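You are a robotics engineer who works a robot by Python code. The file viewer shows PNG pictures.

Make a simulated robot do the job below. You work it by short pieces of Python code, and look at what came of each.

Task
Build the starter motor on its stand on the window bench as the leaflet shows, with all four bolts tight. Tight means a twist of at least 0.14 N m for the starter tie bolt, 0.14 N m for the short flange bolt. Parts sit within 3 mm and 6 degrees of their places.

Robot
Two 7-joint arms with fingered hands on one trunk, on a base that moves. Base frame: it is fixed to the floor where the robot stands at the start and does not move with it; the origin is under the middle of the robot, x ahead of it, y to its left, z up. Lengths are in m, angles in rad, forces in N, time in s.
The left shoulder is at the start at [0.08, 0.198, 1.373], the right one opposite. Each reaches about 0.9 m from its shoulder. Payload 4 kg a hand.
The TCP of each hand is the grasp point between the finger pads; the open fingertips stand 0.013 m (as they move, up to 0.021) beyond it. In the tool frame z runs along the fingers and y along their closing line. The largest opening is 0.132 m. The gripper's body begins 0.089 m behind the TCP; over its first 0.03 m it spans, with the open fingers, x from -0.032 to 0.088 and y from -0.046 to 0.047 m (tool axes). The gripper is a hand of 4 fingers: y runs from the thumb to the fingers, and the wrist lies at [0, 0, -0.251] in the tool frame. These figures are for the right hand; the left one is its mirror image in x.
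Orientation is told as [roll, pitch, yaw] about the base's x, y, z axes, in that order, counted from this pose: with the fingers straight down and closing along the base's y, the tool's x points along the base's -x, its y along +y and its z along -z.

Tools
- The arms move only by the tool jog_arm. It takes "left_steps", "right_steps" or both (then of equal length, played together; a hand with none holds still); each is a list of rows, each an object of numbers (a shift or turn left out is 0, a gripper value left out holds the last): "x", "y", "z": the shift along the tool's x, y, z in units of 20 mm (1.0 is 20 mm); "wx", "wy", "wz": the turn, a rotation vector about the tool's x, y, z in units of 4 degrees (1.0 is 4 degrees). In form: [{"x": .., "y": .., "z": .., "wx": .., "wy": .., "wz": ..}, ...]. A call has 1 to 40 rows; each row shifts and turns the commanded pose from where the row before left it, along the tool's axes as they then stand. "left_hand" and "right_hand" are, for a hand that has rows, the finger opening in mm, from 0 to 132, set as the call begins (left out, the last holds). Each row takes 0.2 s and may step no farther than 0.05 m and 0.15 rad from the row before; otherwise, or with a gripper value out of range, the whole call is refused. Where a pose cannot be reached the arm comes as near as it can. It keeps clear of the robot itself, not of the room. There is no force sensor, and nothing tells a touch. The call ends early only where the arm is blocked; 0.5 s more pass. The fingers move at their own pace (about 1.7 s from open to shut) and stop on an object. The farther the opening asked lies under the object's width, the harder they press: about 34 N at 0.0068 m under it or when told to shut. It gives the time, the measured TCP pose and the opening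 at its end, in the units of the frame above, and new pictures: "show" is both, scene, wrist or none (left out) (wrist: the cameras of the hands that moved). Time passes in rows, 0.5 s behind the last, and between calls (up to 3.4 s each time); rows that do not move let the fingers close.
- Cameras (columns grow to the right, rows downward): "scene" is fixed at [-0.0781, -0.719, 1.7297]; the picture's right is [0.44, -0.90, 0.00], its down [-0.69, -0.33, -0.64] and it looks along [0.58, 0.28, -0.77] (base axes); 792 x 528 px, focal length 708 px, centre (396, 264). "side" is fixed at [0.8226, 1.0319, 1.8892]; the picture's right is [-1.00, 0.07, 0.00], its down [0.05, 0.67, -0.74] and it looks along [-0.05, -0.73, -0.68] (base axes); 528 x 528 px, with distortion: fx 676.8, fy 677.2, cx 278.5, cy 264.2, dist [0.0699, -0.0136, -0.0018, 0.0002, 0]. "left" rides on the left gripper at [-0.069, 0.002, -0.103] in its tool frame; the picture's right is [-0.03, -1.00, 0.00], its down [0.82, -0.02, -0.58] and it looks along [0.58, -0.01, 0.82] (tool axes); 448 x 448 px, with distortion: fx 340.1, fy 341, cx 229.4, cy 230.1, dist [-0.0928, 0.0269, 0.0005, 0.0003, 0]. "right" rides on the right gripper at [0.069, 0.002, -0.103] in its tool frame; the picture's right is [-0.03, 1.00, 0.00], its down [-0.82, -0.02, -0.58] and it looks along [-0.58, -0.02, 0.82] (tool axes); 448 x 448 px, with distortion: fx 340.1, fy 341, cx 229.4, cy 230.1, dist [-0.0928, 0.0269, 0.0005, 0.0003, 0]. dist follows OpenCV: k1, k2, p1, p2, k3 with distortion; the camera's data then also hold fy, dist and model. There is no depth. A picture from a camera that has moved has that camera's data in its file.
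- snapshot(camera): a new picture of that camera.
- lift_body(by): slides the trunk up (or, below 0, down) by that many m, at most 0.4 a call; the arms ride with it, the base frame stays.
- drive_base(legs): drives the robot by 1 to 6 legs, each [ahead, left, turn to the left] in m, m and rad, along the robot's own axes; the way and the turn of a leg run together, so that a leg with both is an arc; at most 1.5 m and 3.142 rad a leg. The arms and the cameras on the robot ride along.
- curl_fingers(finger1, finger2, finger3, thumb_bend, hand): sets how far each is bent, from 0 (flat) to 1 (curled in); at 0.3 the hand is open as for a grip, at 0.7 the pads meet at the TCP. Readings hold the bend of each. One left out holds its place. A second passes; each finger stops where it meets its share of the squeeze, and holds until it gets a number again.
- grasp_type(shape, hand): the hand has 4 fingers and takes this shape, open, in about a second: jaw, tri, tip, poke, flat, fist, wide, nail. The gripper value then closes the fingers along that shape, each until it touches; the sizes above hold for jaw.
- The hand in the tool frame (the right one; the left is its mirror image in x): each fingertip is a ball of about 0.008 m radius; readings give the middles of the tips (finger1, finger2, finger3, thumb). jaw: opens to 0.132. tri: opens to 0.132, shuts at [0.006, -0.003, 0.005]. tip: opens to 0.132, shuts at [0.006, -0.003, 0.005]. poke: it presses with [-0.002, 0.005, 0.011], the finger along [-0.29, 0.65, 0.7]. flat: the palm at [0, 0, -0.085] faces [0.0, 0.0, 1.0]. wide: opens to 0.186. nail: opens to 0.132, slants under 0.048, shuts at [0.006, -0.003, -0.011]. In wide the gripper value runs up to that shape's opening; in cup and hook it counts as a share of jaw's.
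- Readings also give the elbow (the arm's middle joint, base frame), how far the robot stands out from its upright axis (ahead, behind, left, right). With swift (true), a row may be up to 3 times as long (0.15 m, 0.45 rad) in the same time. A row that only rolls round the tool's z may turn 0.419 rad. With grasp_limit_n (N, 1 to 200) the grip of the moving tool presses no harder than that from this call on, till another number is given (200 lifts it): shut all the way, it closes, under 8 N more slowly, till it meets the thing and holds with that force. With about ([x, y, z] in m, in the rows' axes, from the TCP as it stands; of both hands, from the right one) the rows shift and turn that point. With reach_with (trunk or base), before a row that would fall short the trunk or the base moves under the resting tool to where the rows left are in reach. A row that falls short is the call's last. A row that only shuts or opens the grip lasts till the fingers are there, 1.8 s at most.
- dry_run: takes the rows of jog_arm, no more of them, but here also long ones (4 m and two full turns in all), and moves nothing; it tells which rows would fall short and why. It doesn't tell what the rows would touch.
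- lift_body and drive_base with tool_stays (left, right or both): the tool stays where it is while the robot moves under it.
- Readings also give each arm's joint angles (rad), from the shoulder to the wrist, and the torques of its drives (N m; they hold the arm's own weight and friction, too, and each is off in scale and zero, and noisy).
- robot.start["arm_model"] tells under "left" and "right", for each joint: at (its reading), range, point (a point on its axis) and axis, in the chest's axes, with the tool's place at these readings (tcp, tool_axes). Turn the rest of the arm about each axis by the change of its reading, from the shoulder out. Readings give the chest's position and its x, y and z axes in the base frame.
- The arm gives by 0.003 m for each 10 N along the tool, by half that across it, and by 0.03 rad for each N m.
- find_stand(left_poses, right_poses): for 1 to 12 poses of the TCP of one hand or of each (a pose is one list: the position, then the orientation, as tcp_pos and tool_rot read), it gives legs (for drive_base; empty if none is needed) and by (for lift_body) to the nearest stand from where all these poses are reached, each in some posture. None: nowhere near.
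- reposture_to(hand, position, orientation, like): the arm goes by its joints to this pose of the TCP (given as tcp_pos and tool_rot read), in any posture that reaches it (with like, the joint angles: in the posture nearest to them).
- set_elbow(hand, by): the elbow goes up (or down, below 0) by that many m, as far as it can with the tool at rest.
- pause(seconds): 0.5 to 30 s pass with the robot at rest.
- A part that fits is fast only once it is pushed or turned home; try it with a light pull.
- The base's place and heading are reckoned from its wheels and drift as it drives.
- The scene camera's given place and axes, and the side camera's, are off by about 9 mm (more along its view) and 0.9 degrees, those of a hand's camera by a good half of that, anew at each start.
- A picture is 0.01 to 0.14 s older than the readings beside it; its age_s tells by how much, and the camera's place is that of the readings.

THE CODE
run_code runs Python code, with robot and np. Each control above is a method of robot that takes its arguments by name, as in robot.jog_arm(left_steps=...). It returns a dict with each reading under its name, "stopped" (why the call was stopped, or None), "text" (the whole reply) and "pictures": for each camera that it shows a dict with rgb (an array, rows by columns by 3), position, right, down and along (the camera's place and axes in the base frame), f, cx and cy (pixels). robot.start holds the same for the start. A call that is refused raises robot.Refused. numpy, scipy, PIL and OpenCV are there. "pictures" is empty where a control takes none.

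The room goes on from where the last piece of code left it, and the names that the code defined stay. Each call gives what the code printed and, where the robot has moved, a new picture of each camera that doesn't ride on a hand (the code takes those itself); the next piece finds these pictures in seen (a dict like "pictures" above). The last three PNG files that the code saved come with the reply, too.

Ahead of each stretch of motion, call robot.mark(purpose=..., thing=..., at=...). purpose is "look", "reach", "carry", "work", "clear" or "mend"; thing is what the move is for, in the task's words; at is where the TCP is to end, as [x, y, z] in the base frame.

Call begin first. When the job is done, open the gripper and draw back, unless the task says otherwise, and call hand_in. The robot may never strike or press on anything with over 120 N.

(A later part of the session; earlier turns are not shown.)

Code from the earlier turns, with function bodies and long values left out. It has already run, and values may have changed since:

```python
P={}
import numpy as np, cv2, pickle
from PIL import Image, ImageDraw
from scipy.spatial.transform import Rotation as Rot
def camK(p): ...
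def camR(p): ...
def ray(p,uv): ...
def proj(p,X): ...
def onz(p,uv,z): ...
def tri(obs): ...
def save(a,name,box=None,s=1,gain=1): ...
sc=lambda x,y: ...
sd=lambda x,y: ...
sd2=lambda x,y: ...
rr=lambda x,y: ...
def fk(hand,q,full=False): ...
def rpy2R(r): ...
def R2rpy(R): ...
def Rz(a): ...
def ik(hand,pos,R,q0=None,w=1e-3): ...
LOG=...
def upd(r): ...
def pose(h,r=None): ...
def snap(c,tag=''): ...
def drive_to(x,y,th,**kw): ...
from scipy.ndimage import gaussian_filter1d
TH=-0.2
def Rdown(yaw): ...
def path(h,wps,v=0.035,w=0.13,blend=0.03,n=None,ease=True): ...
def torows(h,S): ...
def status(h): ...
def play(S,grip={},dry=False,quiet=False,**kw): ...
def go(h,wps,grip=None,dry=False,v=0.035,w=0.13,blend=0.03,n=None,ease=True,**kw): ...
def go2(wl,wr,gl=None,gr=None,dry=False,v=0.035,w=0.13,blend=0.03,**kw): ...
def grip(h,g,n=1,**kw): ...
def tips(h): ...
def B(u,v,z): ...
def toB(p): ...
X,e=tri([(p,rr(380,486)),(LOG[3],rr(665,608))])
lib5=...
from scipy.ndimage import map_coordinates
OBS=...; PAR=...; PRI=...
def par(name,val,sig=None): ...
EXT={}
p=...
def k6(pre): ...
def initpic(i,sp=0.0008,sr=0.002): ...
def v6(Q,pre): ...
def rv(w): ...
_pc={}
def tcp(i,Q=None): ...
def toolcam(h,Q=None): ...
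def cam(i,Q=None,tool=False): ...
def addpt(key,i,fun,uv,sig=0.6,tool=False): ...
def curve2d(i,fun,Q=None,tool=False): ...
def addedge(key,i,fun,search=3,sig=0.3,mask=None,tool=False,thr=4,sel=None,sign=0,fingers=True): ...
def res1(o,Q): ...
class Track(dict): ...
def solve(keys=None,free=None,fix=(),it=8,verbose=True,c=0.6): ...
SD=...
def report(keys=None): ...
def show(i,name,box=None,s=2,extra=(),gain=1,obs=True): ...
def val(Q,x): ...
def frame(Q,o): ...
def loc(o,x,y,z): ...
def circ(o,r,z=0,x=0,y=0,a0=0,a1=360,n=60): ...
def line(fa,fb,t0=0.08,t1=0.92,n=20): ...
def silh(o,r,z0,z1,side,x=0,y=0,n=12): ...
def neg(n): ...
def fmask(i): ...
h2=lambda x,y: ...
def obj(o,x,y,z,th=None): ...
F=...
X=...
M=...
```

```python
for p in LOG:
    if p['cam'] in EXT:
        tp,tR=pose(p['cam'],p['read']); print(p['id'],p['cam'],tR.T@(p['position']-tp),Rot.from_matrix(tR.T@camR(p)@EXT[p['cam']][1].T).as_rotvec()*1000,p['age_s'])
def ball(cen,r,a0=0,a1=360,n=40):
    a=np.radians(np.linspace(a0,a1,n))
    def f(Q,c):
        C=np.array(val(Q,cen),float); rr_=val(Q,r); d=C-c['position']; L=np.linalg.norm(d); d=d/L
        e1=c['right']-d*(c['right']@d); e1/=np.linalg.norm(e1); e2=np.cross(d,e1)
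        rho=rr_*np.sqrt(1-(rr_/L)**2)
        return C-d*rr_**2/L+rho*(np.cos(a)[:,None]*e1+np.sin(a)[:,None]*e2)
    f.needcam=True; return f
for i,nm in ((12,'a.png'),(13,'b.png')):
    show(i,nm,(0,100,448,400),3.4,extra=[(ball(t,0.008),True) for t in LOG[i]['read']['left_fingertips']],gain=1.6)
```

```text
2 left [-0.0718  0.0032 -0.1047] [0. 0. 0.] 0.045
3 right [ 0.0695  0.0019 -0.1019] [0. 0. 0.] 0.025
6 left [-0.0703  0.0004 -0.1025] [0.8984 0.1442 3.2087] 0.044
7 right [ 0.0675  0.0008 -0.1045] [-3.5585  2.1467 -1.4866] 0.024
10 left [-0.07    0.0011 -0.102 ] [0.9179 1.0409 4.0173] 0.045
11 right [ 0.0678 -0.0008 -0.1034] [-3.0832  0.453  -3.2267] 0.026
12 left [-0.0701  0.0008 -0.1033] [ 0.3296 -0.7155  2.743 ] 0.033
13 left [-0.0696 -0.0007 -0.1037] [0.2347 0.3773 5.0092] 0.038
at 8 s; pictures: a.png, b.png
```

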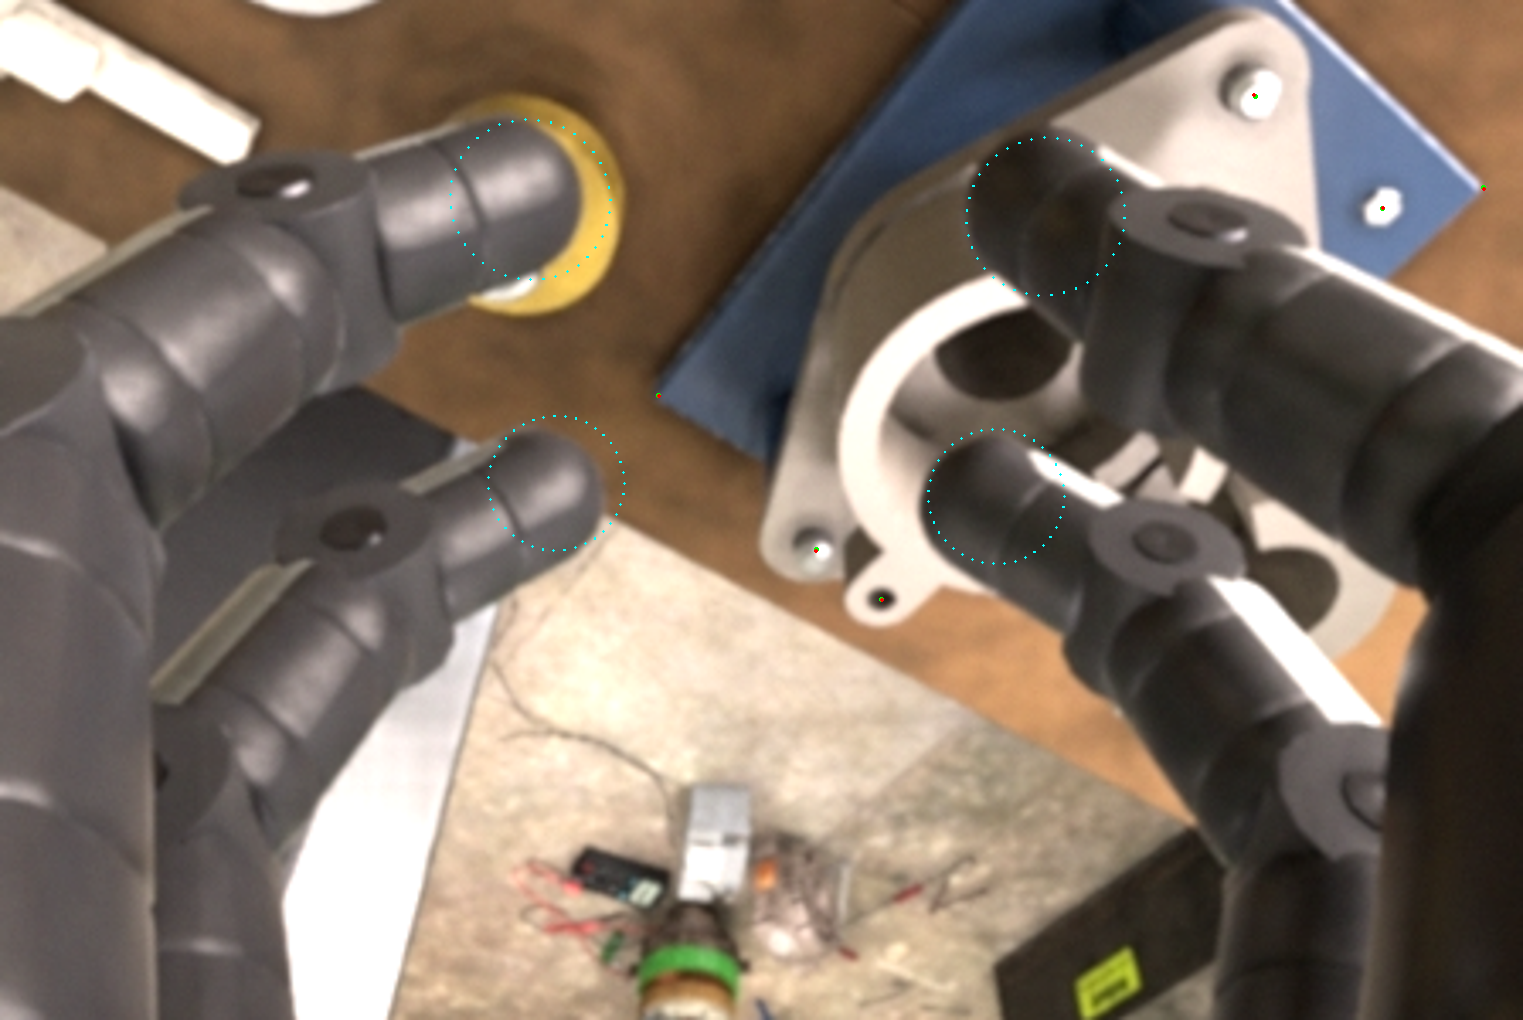

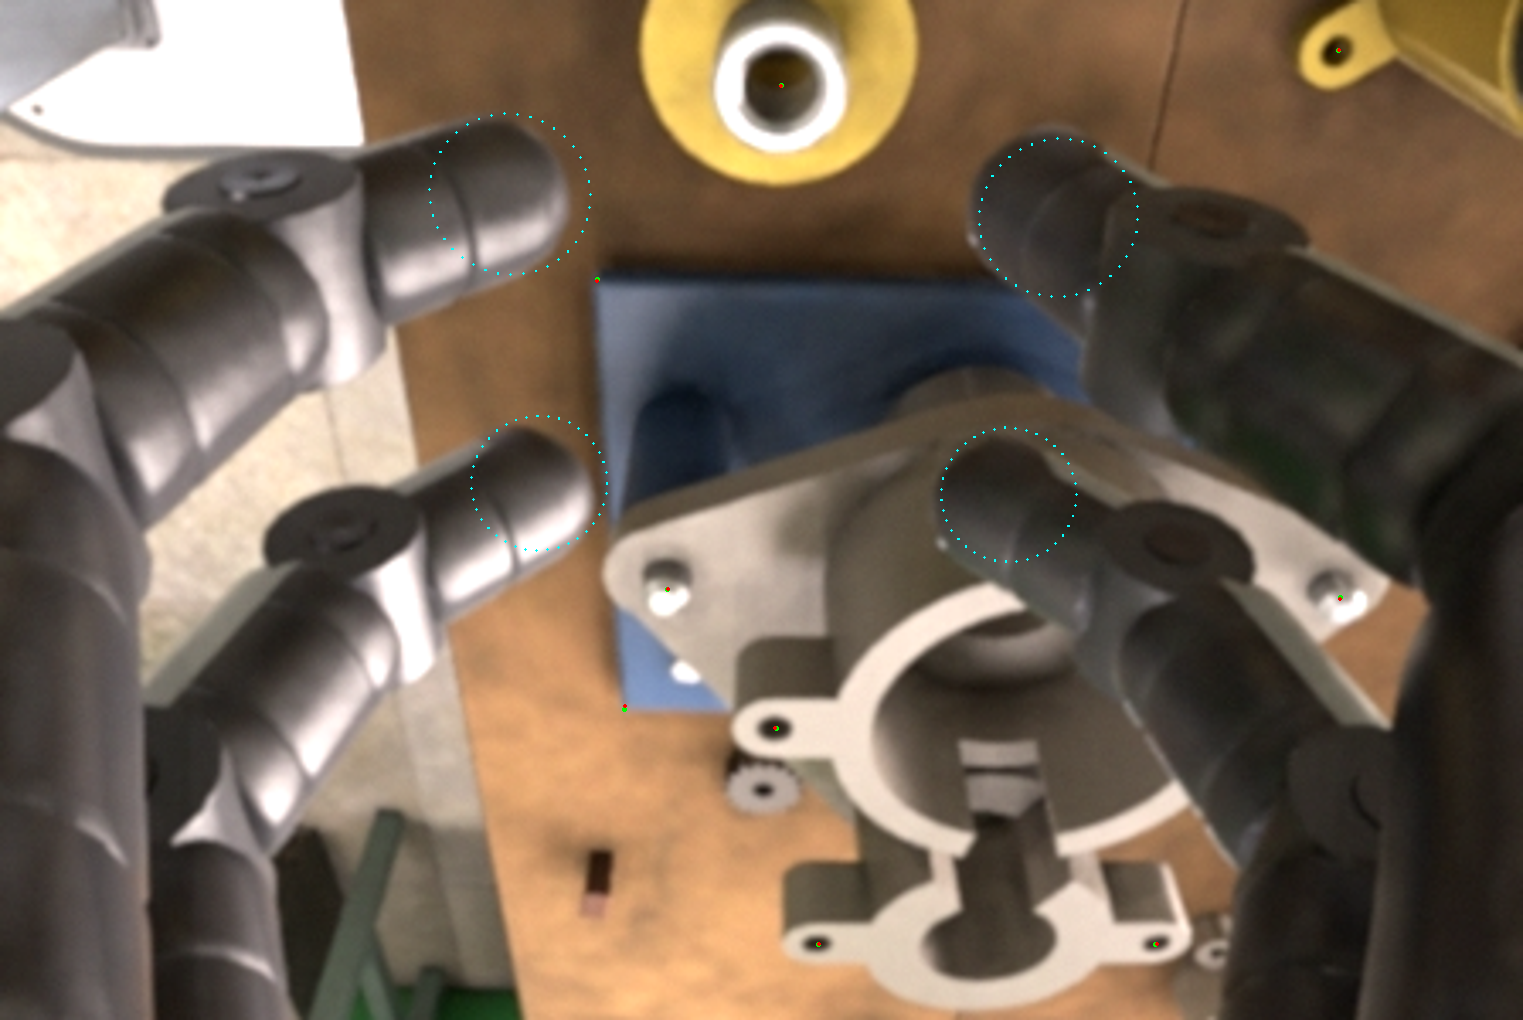

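```python
snap('right','rest'); snap('right','rest'); snap('left','again')
for p in LOG:
    if p['cam']=='right' or p['id'] in (6,10,13,16): print(p['id'],p['cam'],p['position'],p['along'],p['right'],p['read'][p['cam']+'_tcp_pos'],p['read'][p['cam']+'_tool_rot'])
def shift(a,b,box):
    f=lambda i: cv2.cvtColor(LOG[i]['rgb'],cv2.COLOR_RGB2GRAY)[box[1]:box[3],box[0]:box[2]].astype(np.float32)
    W=np.eye(2,3,dtype=np.float32); cv2.findTransformECC(f(a),f(b),W,cv2.MOTION_TRANSLATION); return W[:,2]
print(shift(7,11,(150,20,380,300)),shift(11,14,(150,20,380,300)),shift(14,15,(150,20,380,300)),np.abs(LOG[14]['rgb'].astype(float)-LOG[15]['rgb']).mean())
print(shift(6,10,(100,20,380,280)))
```

```text
3 right [ 0.2317 -0.4396  1.1228] [ 0.5768 -0.0155 -0.8168] [ 0.0263  0.9997 -0.0004] [0.301, -0.4413, 1.0208] [0.001, 0.002, 0.002]
6 left [ 0.7973 -0.3859  1.1226] [-0.5696  0.1015 -0.8156] [-0.173  -0.9849 -0.0017] [0.7282, -0.3722, 1.0202] [0.002, 0.001, -0.198]
7 right [ 0.3762 -0.7178  1.1239] [ 0.562  -0.1259 -0.8176] [0.2229 0.9749 0.0031] [0.4421, -0.7317, 1.0193] [0.001, 0.001, -0.198]
10 left [ 0.7957 -0.3845  1.123 ] [-0.5706  0.1005 -0.8151] [-0.1738 -0.9848  0.0003] [0.7268, -0.3718, 1.0211] [0.0, 0.001, -0.198]
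11 right [ 0.3764 -0.7173  1.1247] [ 0.5633 -0.1267 -0.8165] [0.2232 0.9748 0.0027] [0.4429, -0.7299, 1.0212] [0.001, 0.001, -0.2]
13 left [ 0.5823 -0.2396  1.0051] [-0.0967 -0.5674 -0.8177] [ 0.9846 -0.1746  0.0047] [0.5685, -0.3075, 0.9012] [-0.005, -0.003, 1.373]
14 right [ 0.3766 -0.7174  1.1245] [ 0.563  -0.1265 -0.8167] [0.2231 0.9748 0.0029] [0.4432, -0.7299, 1.021] [0.001, 0.001, -0.198]
15 right [ 0.3766 -0.7174  1.1245] [ 0.563  -0.1265 -0.8167] [0.2231 0.9748 0.0029] [0.4432, -0.7299, 1.021] [0.001, 0.001, -0.198]
16 left [ 0.5823 -0.2396  1.0051] [-0.0967 -0.5674 -0.8177] [ 0.9846 -0.1746  0.0047] [0.5685, -0.3075, 0.9012] [-0.005, -0.003, 1.373]
[-0.7024  0.4031] [-0.0864 -0.0319] [0.0046 0.0079] 4.463309151785714
[ 1.0193 -1.0195]
at 8 s; pictures: none, as the robot has not moved
```

```python
def onx(c,uv,x):
    o,v=ray(c,uv); return o+v*(x-o[0])/v[0]
c=cam(12,tool=True); f=lambda x,y:((x+.5)/3.4-.5,100+(y+.5)/3.4-.5)
print('bend .59', LOG[12]['read']['left_fingertips'])
print('DIP near',onx(c,f(277,183),-0.028),onx(c,f(1207,220),-0.028))
print('DIP far',onx(c,f(355,528),0.008),onx(c,f(1165,541),0.008))
print('PIP far',onx(c,f(1378,795),0.007))
c=cam(10,tool=True)
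print('open DIP far',onx(c,h2(27,527),0.008),onx(c,h2(860,541),0.008))
save(LOG[10]['rgb'],'a.png',(0,100,448,448),3,gain=2)
```

```text
bend .59 [[-0.0183, 0.0257, 0.005], [0.0178, 0.026, 0.0053], [0.0176, -0.0264, 0.0043], [-0.0178, -0.0269, 0.0053]]
DIP near [-0.028   0.0428 -0.0146] [-0.028  -0.0345 -0.0175]
DIP far [ 0.008   0.0422 -0.0158] [ 0.008  -0.0395 -0.0152]
PIP far [ 0.007  -0.0479 -0.0477]
open DIP far [ 0.008   0.0715 -0.0214] [ 0.008  -0.0689 -0.0206]
at 8 s; pictures: a.png
```

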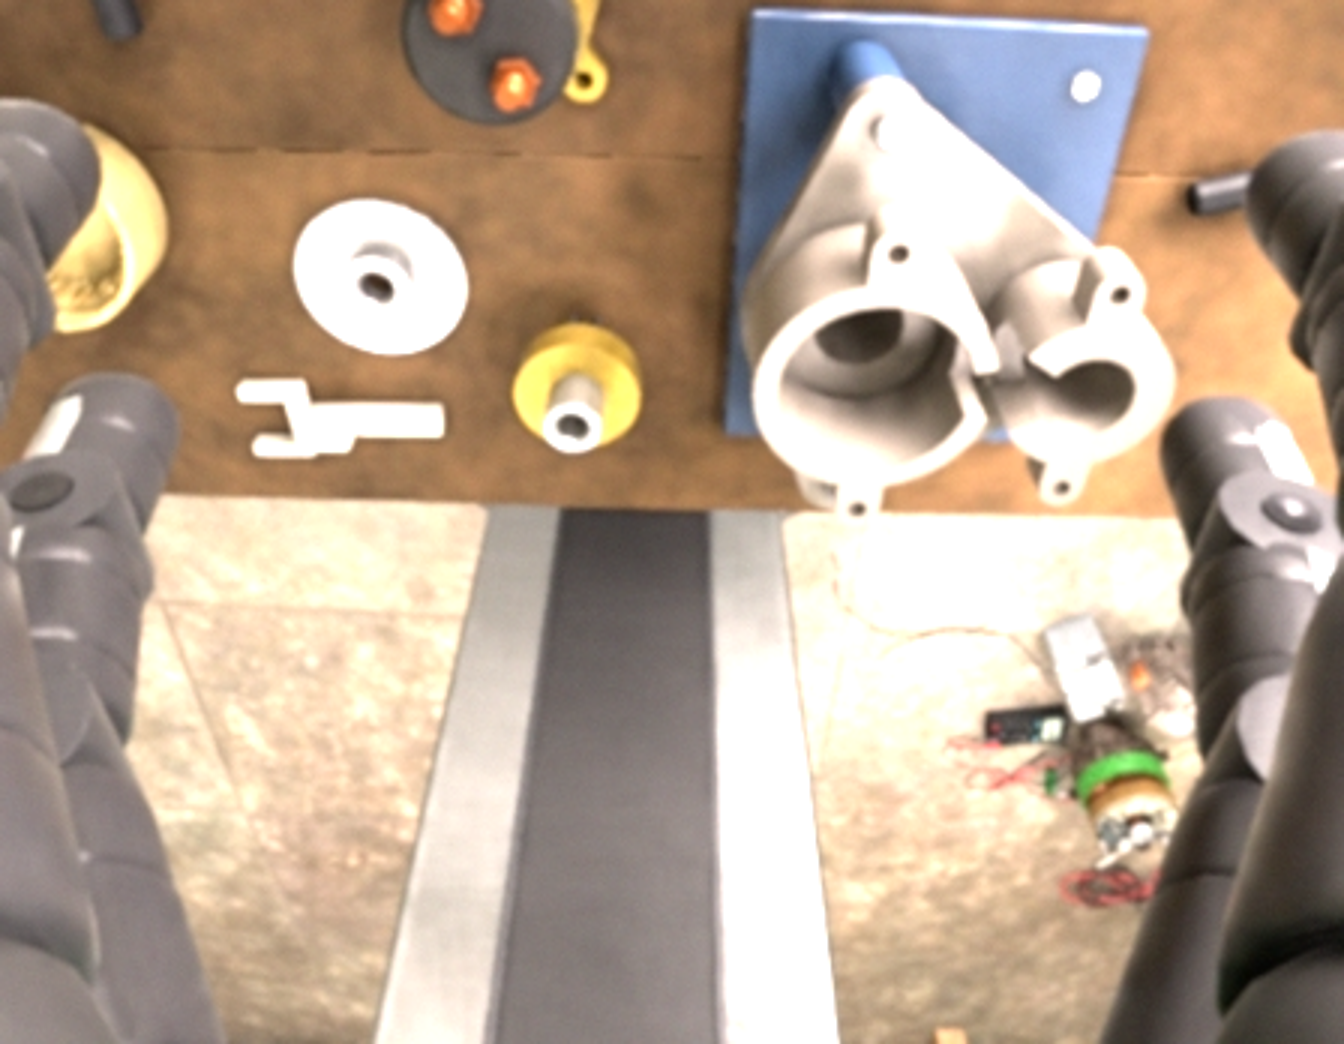

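```python
lib6 = r'''
def fchain(t):
    t=np.array(t,float); s=np.sign(t[1]) or 1; a=abs(t[1])
    return [t,np.array([t[0],s*np.interp(a,[0,.008,.026,.074,.11],[.022,.028,.040,.070,.1]),t[2]-np.interp(a,[.008,.026,.074],[.016,.021,.026])]),
            np.array([t[0],s*np.interp(a,[.008,.026,.074],[.043,.049,.061]),-0.050]),np.array([t[0],s*0.040,-0.088])]
_fm={}
def fmask(i):
    if i in _fm: return _fm[i]
    p=LOG[i]; h=p['cam']; c=cam(i,tool=True); m=np.zeros(p['rgb'].shape[:2],np.uint8)
    for t in p['read'][h+'_fingertips']:
        ch=fchain(t)
        for k,(a,b) in enumerate(zip(ch[:-1],ch[1:])):
            for s in np.linspace(0,1,8):
                X=a+(b-a)*s; r=np.interp(k+s,[0,0.4,1,2,3],[0.0092,0.010,0.0135,0.015,0.017])
                d=X-c['position']
                if d@c['along']<r*1.3: continue
                C=(ball(X,r,n=16)(PAR,c)-c['position'])@camR(c); C=C[C[:,2]>1e-3]
                xy=np.clip(C[:,:2]/C[:,2:],-3,3); r2=np.minimum((xy**2).sum(1),1.2)[:,None]
                uv=xy*(1-0.0928*r2+0.0269*r2*r2)*340.5+np.array([c['cx'],c['cy']])
                cv2.fillConvexPoly(m,cv2.convexHull(uv.round().astype(np.int32)),1)
    _fm[i]=m>0; return _fm[i]
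def ball(cen,r,a0=0,a1=360,n=40):
    a=np.radians(np.linspace(a0,a1,n))
    def f(Q,c):
        C=np.array(val(Q,cen),float); rr_=val(Q,r); d=C-c['position']; L=np.linalg.norm(d); d=d/L
        e1=c['right']-d*(c['right']@d); e1/=np.linalg.norm(e1); e2=np.cross(d,e1)
        rho=rr_*np.sqrt(1-(rr_/L)**2)
        return C-d*rr_**2/L+rho*(np.cos(a)[:,None]*e1+np.sin(a)[:,None]*e2)
    f.needcam=True; return f
def avgR(Rs): return Rot.from_matrix(np.array(Rs)).mean().as_matrix()
def rawpose(i):
    p=LOG[i]; h=p['cam']; tp,tR=pose(h,p['read'])
    R2=camR(p)@EXT[h][1].T; R=avgR([tR,R2])
    return (tp+p['position']-R@EXT[h][0])/2,R
def tcp(i,Q=None):
    Q=PAR if Q is None else Q
    if i not in _pc: _pc[i]=rawpose(i)
    tp,tR=_pc[i]; d=v6(Q,'p%d'%i)
    return tp+d[:3], rv(d[3:])@tR
def initpic(i,sp=0.0006,sr=0.0015):
    for j,n in enumerate(k6('p%d'%i)):
        if n not in PAR: par(n,0,sp if j<3 else sr)
'''
open('lib6.py','w').write(lib6); exec(lib6)
for h,ids in (('left',[2,6,10,12,13]),('right',[3,7,11])):
    E=[(pose(h,LOG[i]['read']),LOG[i]) for i in ids]
    EXT[h]=(np.mean([tR.T@(p['position']-tp) for (tp,tR),p in E],0),avgR([tR.T@camR(p) for (tp,tR),p in E]))
_pc.clear()
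for i in (10,12,13):
    for j,n in enumerate(k6('p%d'%i)): par(n,0,0.0006 if j<3 else 0.0015)
solve(verbose=False)
par('H.r1',0.034);par('H.r2',0.027);par('H.r3',0.027);par('H.r4',0.015);par('H.re',0.007);par('H.rh',0.003)
par('pin.r',0.01);par('pin.ri',0.006);par('pin.R',0.023);par('pin.z1',-0.018);par('pin.z2',-0.032)
obj('cv',PAR['cov.x'],PAR['cov.y'],0.765);par('cv.R',0.033)
HC={'r1a':circ('H','H.r1',a0=20,a1=160,n=40),'r1b':circ('H','H.r1',a0=198,a1=240,n=12),'r1c':circ('H','H.r1',a0=300,a1=342,n=12),
'r2':circ('H','H.r2',a0=-62,a1=242,n=80),
'r3':circ('H','H.r3',y='H.d',a0=205,a1=335,n=30),'r4':circ('H','H.r4',y='H.d',a0=140,a1=400,n=40),
'hF':circ('H','H.rh',x='H.a',n=12),'hN':circ('H','H.rh',x=neg('H.a'),n=12),'sF':circ('H','H.rh',x='H.b',y='H.d',n=12),'sN':circ('H','H.rh',x=neg('H.b'),y='H.d',n=12),
'eF':circ('H','H.re',x='H.a',a0=-90,a1=90,n=12),'eN':circ('H','H.re',x=neg('H.a'),a0=90,a1=270,n=12),'esF':circ('H','H.re',x='H.b',y='H.d',a0=-90,a1=90,n=12),'esN':circ('H','H.re',x=neg('H.b'),y='H.d',a0=90,a1=270,n=12)}
PC={'pr':circ('pin','pin.r',n=30),'pri':circ('pin','pin.ri',n=20),'pR':circ('pin','pin.R','pin.z1',n=50),'cvR':circ('cv','cv.R',n=60)}
for i,nm in ((10,'a.png'),(12,'b.png'),(13,'c.png')):
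    LOG[i]['rgb0']=LOG[i]['rgb']
    show(i,nm,None,3,extra=list(HC.values())+list(PC.values()),gain=1.2,obs=False)
```

```text
at 8 s; pictures: a.png, b.png, c.png
```

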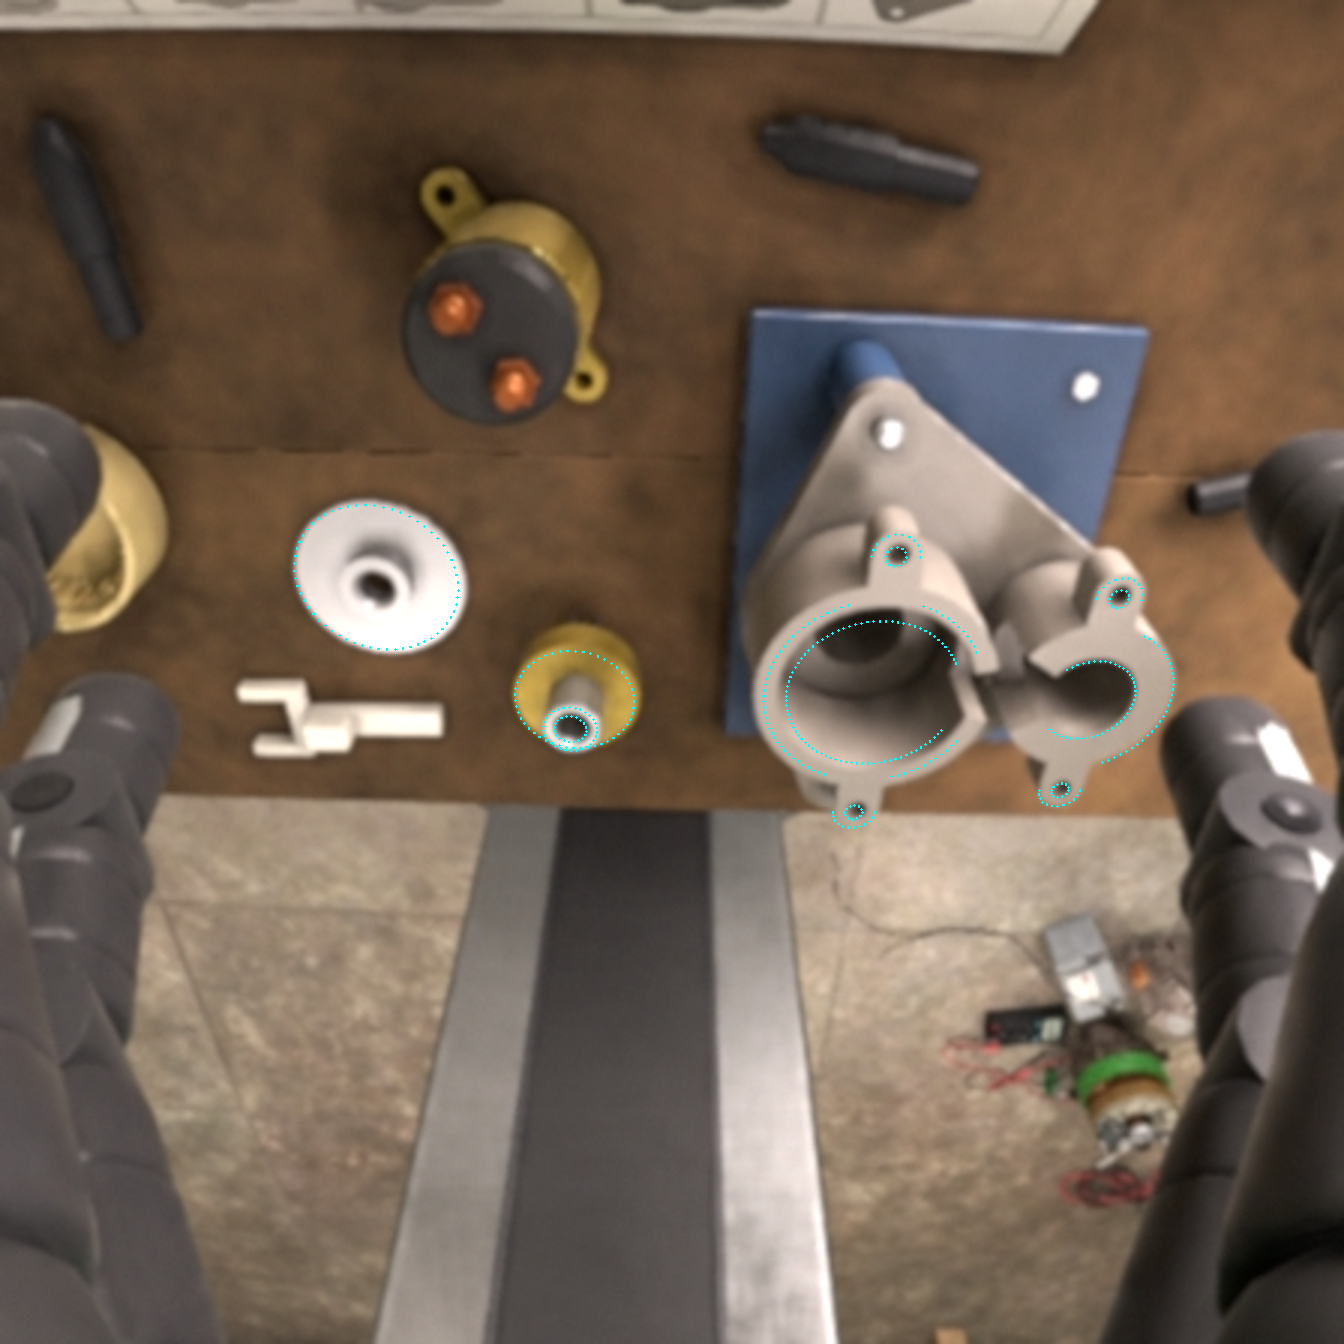

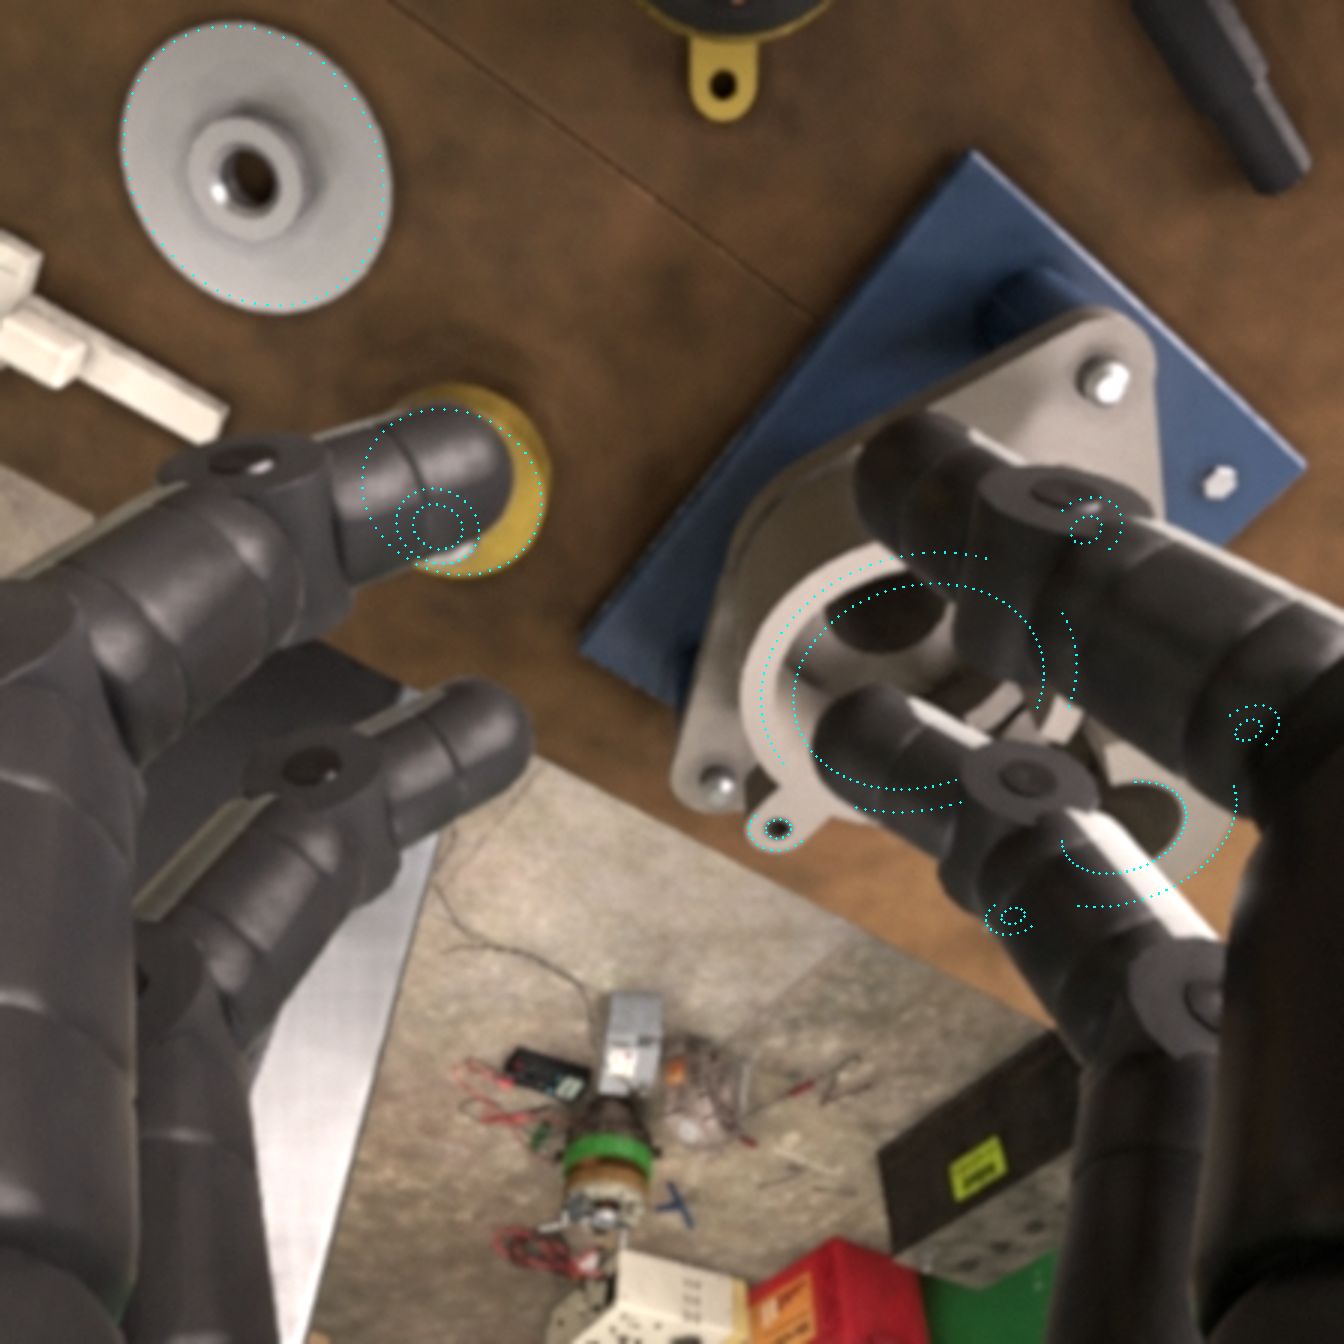

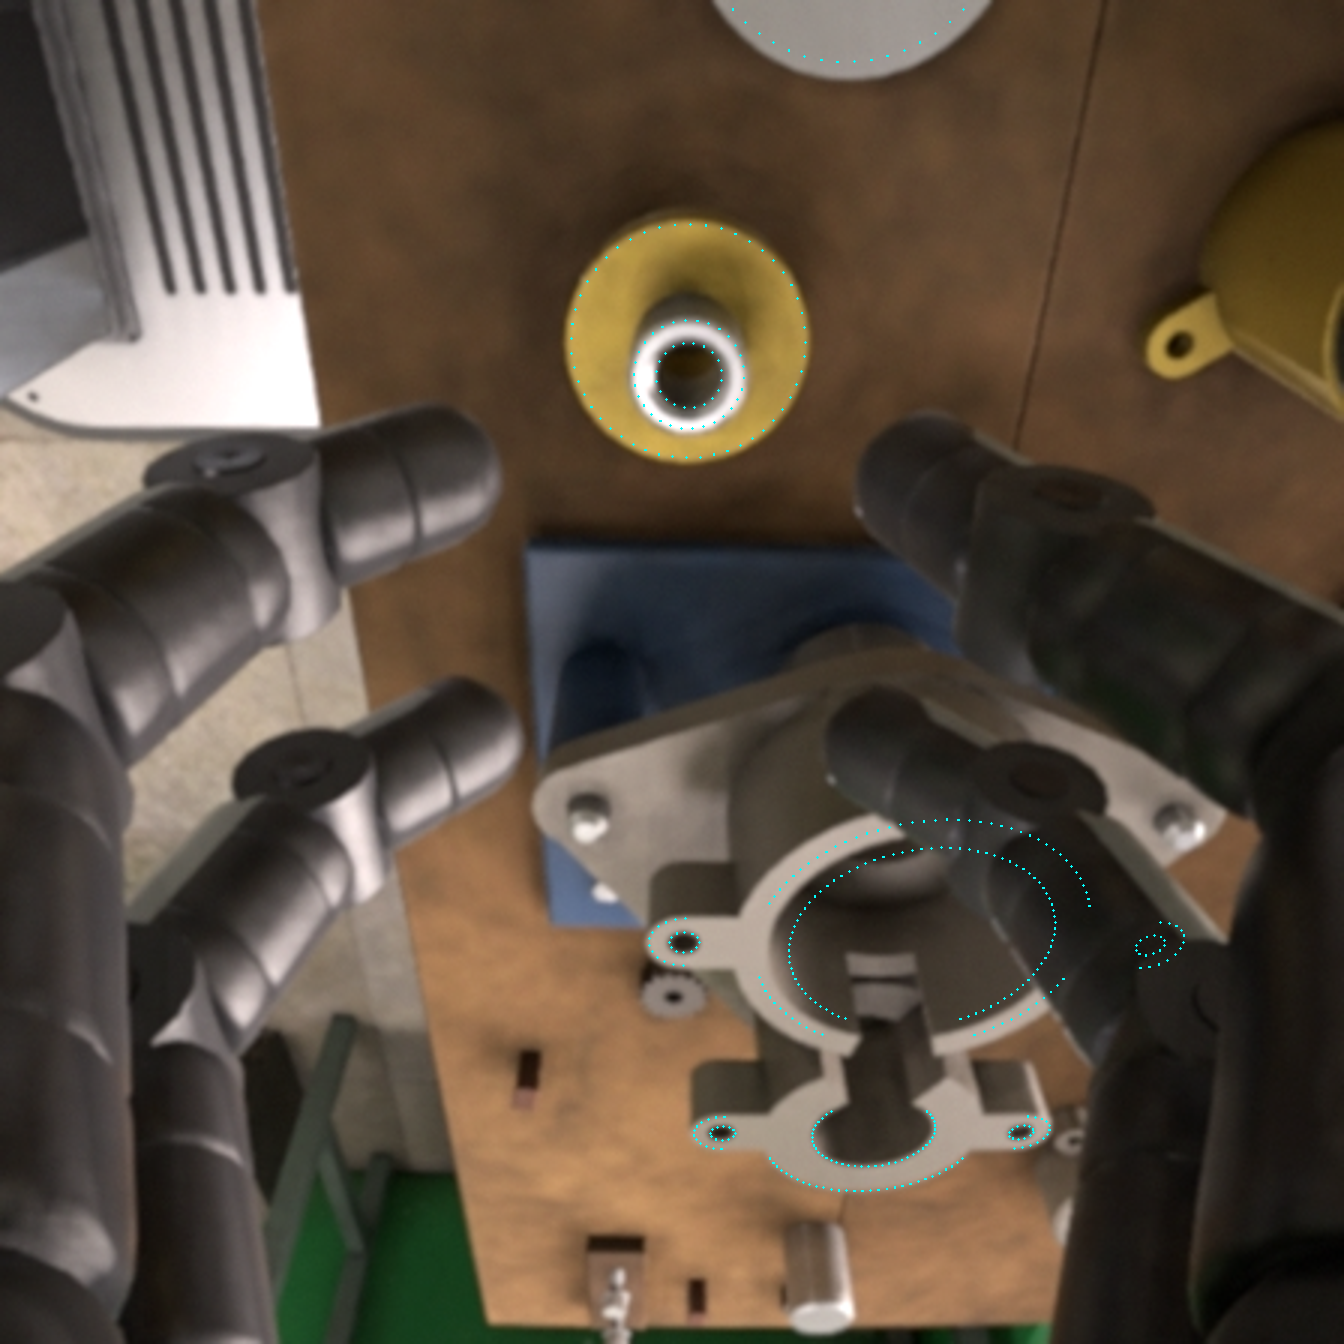

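```python
par('H.r1',0.038);par('H.r2',0.030);par('cv.R',0.035);par('pin.R',0.024);par('pin.r',0.0105)
HC['r1a']=circ('H','H.r1',a0=16,a1=164,n=40)
for rep,srch in enumerate((4,3,2)):
    for i in (10,12,13):
        for k,f in HC.items(): addedge(k,i,f,search=srch if k[0]=='r' else 2)
        for k,f in PC.items(): addedge(k,i,f,search=srch+1 if k=='cvR' else 2.5)
    solve(verbose=rep==2)
report()
# fingertips: half circles of the tip ends
par('tipr',0.0076,0.001); par('tips',0.0,0.002)
def tipobs(i):
    h=LOG[i]['cam']
    for j,t in enumerate(LOG[i]['read'][h+'_fingertips']):
        ch=fchain(t); d=ch[0]-ch[1]; d/=np.linalg.norm(d); nm='p%d_t%d'%(i,j)
        for a in range(3): par(nm+'%d'%a,0,0.0001 if a==0 else 0.0004)
        base=np.array([np.sign(t[0])*0.018,t[1],t[2]])
        cen=(lambda base,d,nm: lambda Q: base+d*Q['tips']+np.array([Q[nm+'0'],Q[nm+'1'],Q[nm+'2']]))(base,d,nm)
        c=cam(i,tool=True); e=proj(c,ch[0]+d*0.002)-proj(c,ch[0]); a=np.degrees(np.arctan2(e[1],e[0]))
        addedge('tip%d'%j,i,ball(cen,'tipr',a-95,a+95,24),search=7,tool=True,fingers=False,sig=0.8,thr=2)
for i in (12,13): tipobs(i)
solve(c=1.5); 
for i in (12,13): tipobs(i)
solve(c=0.8); report([k for k in OBS if k[0][:3]=='tip'])
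for i in (10,12,13): print(i,v6(PAR,'p%d'%i)*1000)
show(13,'a.png',(100,50,380,420),4,gain=1.3); show(12,'b.png',(100,100,380,320),4,gain=1.3)
```

```text
H.a=47.95(0.32) H.b=36.93(0.25) H.d=-67.93(0.44) H.fa=69.68(0.54) H.fz=-35.99(0.52) H.pu=88.95(0.64) H.pv0=39.11(0.55) H.pv1=-98.87(1.10) H.pz=-94.51(1.15) H.r1=38.12(0.25) H.r2=30.60(0.21) H.r3=27.12(0.19) H.r4=14.40(0.11) H.re=7.54(0.06) H.rh=2.73(0.03) H.th=-206.74(7.58) H.x=600.98(0.60) H.y=-410.55(0.61) H.z=865.52(5.18) cov.x=620.05(2.42) cov.y=-229.27(2.39) cov.z=773.83(7.61) cv.R=34.29(0.24) cv.x=619.15(1.54) cv.y=-229.45(1.42) cv.z=766.34(5.40) left_0=6.30(1.28) left_1=-1.44(1.38) left_2=0.01(5.00) left_3=2.22(1.38) left_4=-8.24(1.31) left_5=1.85(7.54) pb.x=653.13(1.27) pb.y=-501.17(1.68) pb.z=776.39(5.89) pin.R=24.11(0.17) pin.r=10.11(0.09) pin.ri=7.39(0.07) pin.x=572.81(1.07) pin.y=-302.53(1.02) pin.z=822.52(5.26) pin.z1=-20.74(0.26) se.x=683.84(1.10) se.y=-328.77(1.13) se.z=772.75(5.48)
tieF@10:1.65/2 tieN@10:1.68/2 solF@10:1.04/2 solN@10:1.20/2 flF@10:1.44/2 cFL@10:0.56/2 cFR@10:0.52/2 pb@10:0.04/2 pin@10:0.53/2 cov@10:0.50/2 se@10:0.51/2 tieN@12:0.12/2 flF@12:1.32/2 flN@12:0.83/2 cFL@12:0.99/2 cFR@12:0.62/2 cNL@12:0.71/2 pb@12:0.03/2 cov@12:0.32/2 se@12:0.44/2 tieN@13:0.36/2 solN@13:0.26/2 solF@13:0.60/2 flN@13:0.36/2 flF@13:1.42/2 cNL@13:0.81/2 cNR@13:0.45/2 pin@13:1.19/2 se@13:0.39/2 r1a@10:0.12/40 r1b@10:0.11/12 r1c@10:0.44/10 r2@10:0.26/73 r3@10:0.10/19 r4@10:0.13/31 hF@10:0.10/12 hN@10:0.16/12 sF@10:0.08/12 sN@10:0.23/12 eF@10:0.45/9 esF@10:0.27/11 esN@10:0.22/12 pr@10:0.40/19 pri@10:0.92/17 pR@10:0.21/48 cvR@10:0.17/60 r1a@12:0.14/28 r2@12:0.22/24 hN@12:0.10/12 eN@12:0.09/12 pR@12:0.15/14 cvR@12:0.22/60 r1a@13:0.11/14 r1b@13:0.16/12 r2@13:0.10/38 r3@13:0.10/30 r4@13:0.11/40 hN@13:0.27/12 sF@13:0.09/12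 sN@13:0.09/12 eN@13:0.24/12 esF@13:0.22/5 esN@13:0.16/10 pr@13:0.51/30 pri@13:0.29/20 pR@13:0.30/50 cvR@13:0.07/17 eN@10:0.56/3
H.a=47.74(0.17) H.b=36.73(0.13) H.d=-67.58(0.24) H.fa=69.31(0.38) H.fz=-35.76(0.47) H.pu=88.49(0.43) H.pv0=38.85(0.49) H.pv1=-98.52(0.98) H.pz=-94.08(1.05) H.r1=37.96(0.13) H.r2=30.47(0.11) H.r3=27.02(0.12) H.r4=14.29(0.08) H.re=7.52(0.05) H.rh=2.71(0.03) H.th=-205.17(2.82) H.x=600.56(0.49) H.y=-410.61(0.50) H.z=862.18(0.92) cov.x=619.11(1.94) cov.y=-230.16(2.00) cov.z=770.45(5.49) cv.R=34.13(0.14) cv.x=618.30(0.57) cv.y=-230.46(0.57) cv.z=763.26(1.18) left_0=7.71(0.32) left_1=-0.96(0.29) left_2=4.37(0.81) left_3=3.33(1.31) left_4=-8.43(1.27) left_5=0.09(2.67) p12_t00=-0.04(0.09) p12_t01=0.23(0.23) p12_t02=0.23(0.33) p12_t10=0.03(0.10) p12_t11=0.06(0.25) p12_t12=-0.32(0.28) p12_t20=-0.03(0.10) p12_t21=0.17(0.23) p12_t22=0.29(0.29) p12_t30=-0.03(0.09) p12_t31=-0.66(0.23) p12_t32=0.01(0.33) p13_t00=0.01(0.09) p13_t01=-0.24(0.24) p13_t02=0.11(0.34) p13_t10=0.02(0.10) p13_t11=-0.17(0.24) p13_t12=-0.19(0.29) p13_t20=-0.00(0.10) p13_t21=0.02(0.23) p13_t22=-0.00(0.29) p13_t30=0.03(0.09) p13_t31=0.49(0.23) p13_t32=-0.15(0.32) pb.x=652.60(1.01) pb.y=-500.70(1.60) pb.z=773.69(2.72) pin.R=23.98(0.10) pin.r=9.98(0.06) pin.ri=7.29(0.05) pin.x=572.34(0.54) pin.y=-303.18(0.46) pin.z=819.74(1.02) pin.z1=-20.89(0.22) se.x=682.87(0.58) se.y=-329.16(0.59) se.z=769.86(1.56) tipr=7.58(0.08) tips=0.74(0.39)
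H.a=47.72(0.17) H.b=36.74(0.14) H.d=-67.61(0.24) H.fa=69.32(0.38) H.fz=-35.78(0.47) H.pu=88.51(0.43) H.pv0=38.86(0.49) H.pv1=-98.50(0.98) H.pz=-94.11(1.05) H.r1=37.94(0.13) H.r2=30.45(0.11) H.r3=27.00(0.12) H.r4=14.31(0.08) H.re=7.51(0.05) H.rh=2.72(0.03) H.th=-204.89(2.87) H.x=600.57(0.49) H.y=-410.57(0.50) H.z=862.23(0.93) cov.x=619.17(1.94) cov.y=-230.18(2.00) cov.z=770.82(5.49) cv.R=34.12(0.14) cv.x=618.31(0.58) cv.y=-230.40(0.58) cv.z=763.46(1.19) left_0=7.65(0.33) left_1=-1.03(0.29) left_2=4.28(0.83) left_3=2.84(1.33) left_4=-8.38(1.28) left_5=-0.05(2.72) p12_t00=-0.04(0.09) p12_t01=0.23(0.24) p12_t02=0.21(0.33) p12_t10=0.03(0.10) p12_t11=-0.08(0.26) p12_t12=-0.32(0.29) p12_t20=-0.02(0.10) p12_t21=0.18(0.23) p12_t22=0.26(0.29) p12_t30=-0.03(0.09) p12_t31=-0.65(0.24) p12_t32=0.06(0.33) p13_t00=0.01(0.09) p13_t01=-0.25(0.25) p13_t02=0.00(0.34) p13_t10=0.01(0.10) p13_t11=-0.02(0.25) p13_t12=-0.12(0.30) p13_t20=0.00(0.10) p13_t21=0.05(0.23) p13_t22=-0.03(0.30) p13_t30=0.02(0.09) p13_t31=0.42(0.24) p13_t32=-0.09(0.33) pb.x=652.64(1.02) pb.y=-500.69(1.60) pb.z=773.60(2.73) pin.R=23.98(0.10) pin.r=10.04(0.06) pin.ri=7.33(0.06) pin.x=572.34(0.54) pin.y=-303.17(0.47) pin.z=819.50(1.03) pin.z1=-20.68(0.22) se.x=682.87(0.58) se.y=-329.09(0.59) se.z=769.93(1.57) tipr=7.62(0.09) tips=0.69(0.41)
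tip0@12:0.26/22 tip1@12:0.60/23 tip2@12:0.24/24 tip3@12:0.77/24 tip0@13:0.97/24 tip1@13:1.30/23 tip2@13:0.53/24 tip3@13:0.51/24
10 [-0.2043 -0.1222 -0.1043 -0.5847  0.0522 -1.0063]
12 [ 0.2748 -0.1922 -0.1669  0.5909  0.562   0.0567]
13 [-0.0704  0.3144  0.2712  0.3808 -0.1938  1.1813]
at 8 s; pictures: a.png, b.png
```

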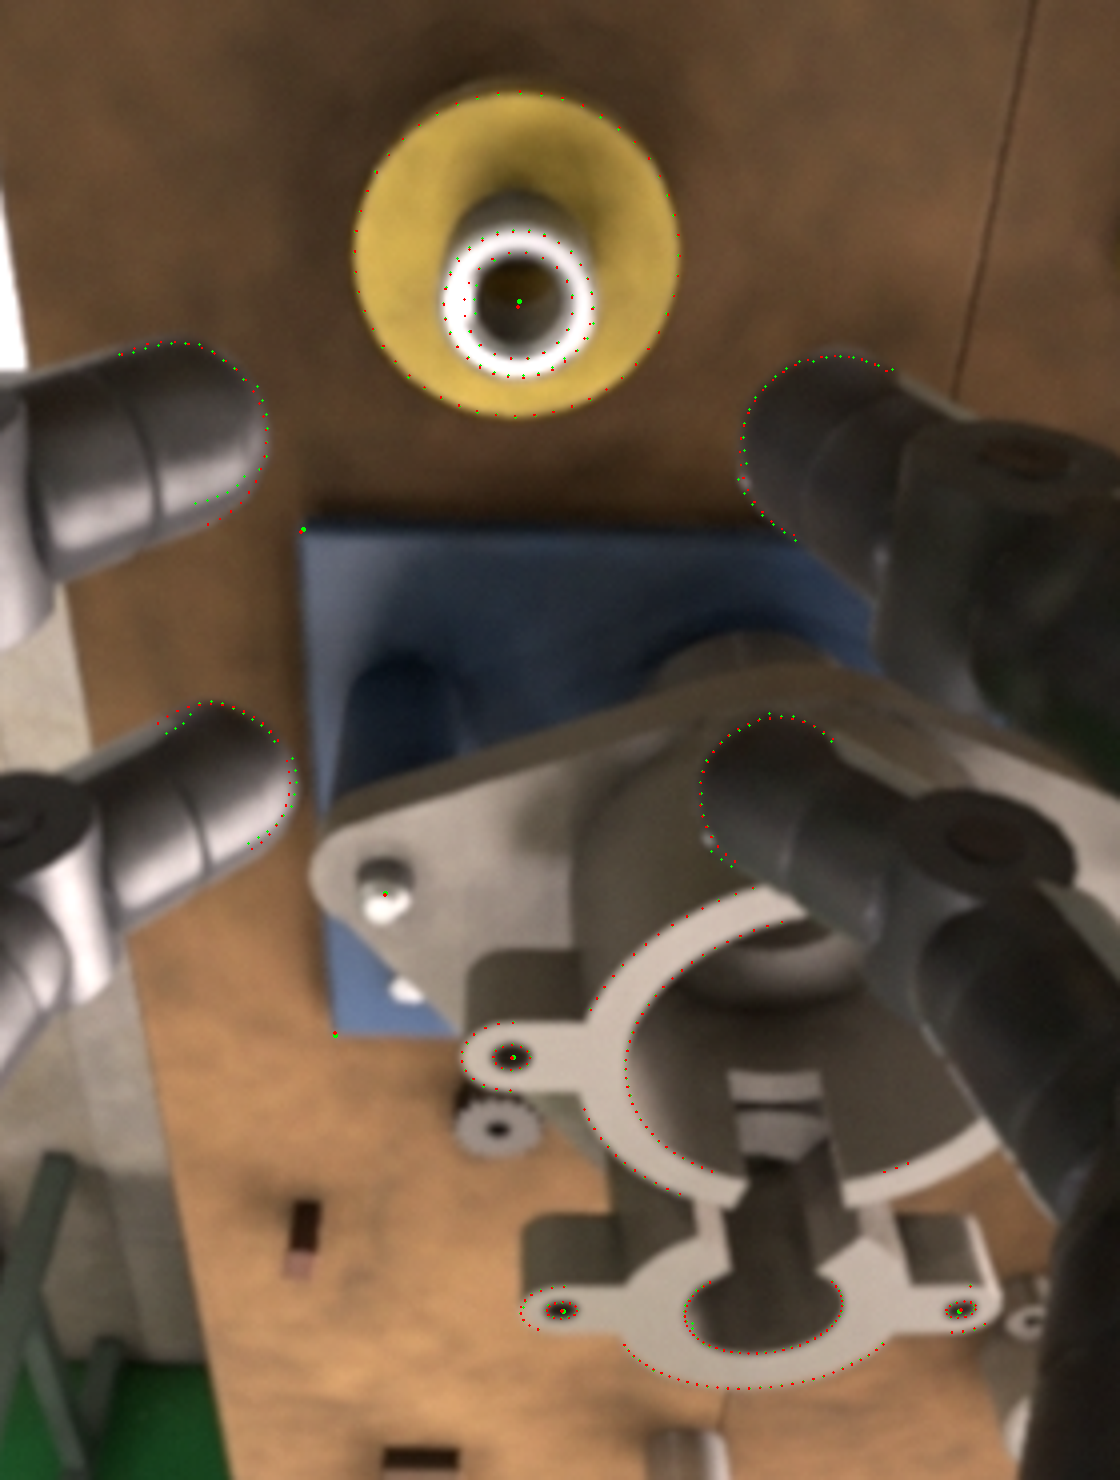

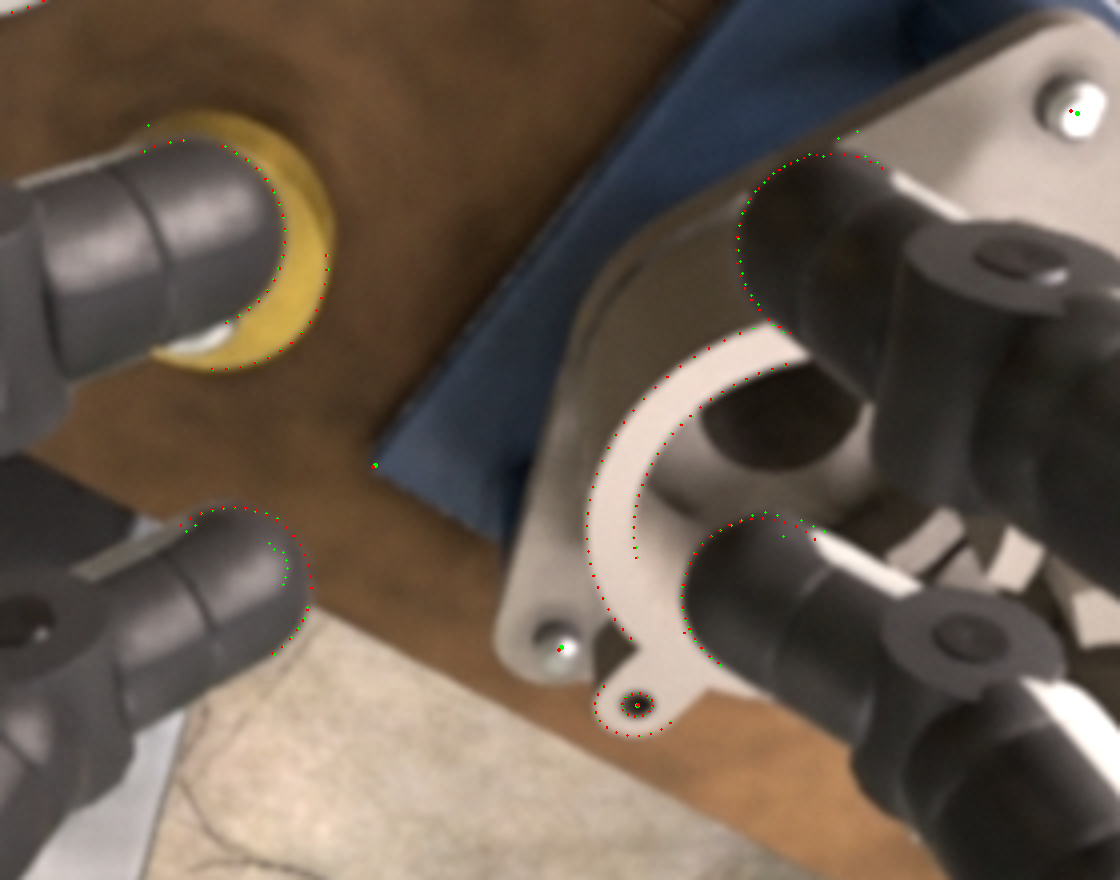

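```python
for (k,i),o in OBS.items():
    if i==10 and o['kind']=='pt': o['uv']=o['uv']+np.array([1.02,-1.02])
for k in [k for k in OBS if k[0] in('pin','cov','pri')]: OBS.pop(k)
for n,v in dict(a=0.048,b=0.037,d=-0.068).items(): PRI['H.'+n]=(v,0.0001)
solve(verbose=False)
par('H.zf',-0.045); par('H.rn',0.017); par('pin.z2',-0.036)
fl=[circ('H','H.r2','H.zf'),circ('H','H.rn','H.zf'),circ('pin','pin.R','pin.z2')]
show(10,'a.png',(160,170,400,290),6,extra=fl,gain=1.3,obs=False)
show(12,'b.png',(230,150,420,310),6,extra=fl,gain=1.5,obs=False)
show(13,'c.png',(230,260,380,410),8,extra=fl,gain=1.3,obs=False)
print({k:round(PAR[k]*1000,2) for k in ['H.x','H.y','H.z','H.th','pin.x','pin.y','pin.z','cv.z']},v6(PAR,'left')*1000)
```

```text
{'H.x': np.float64(600.34), 'H.y': np.float64(-411.03), 'H.z': np.float64(861.77), 'H.th': np.float64(-204.13), 'pin.x': np.float64(571.84), 'pin.y': np.float64(-303.04), 'pin.z': np.float64(818.34), 'cv.z': np.float64(762.44)} [ 7.409  -0.9896  3.5826  2.6487 -8.7698 -0.7814]
at 8 s; pictures: a.png, b.png, c.png
```

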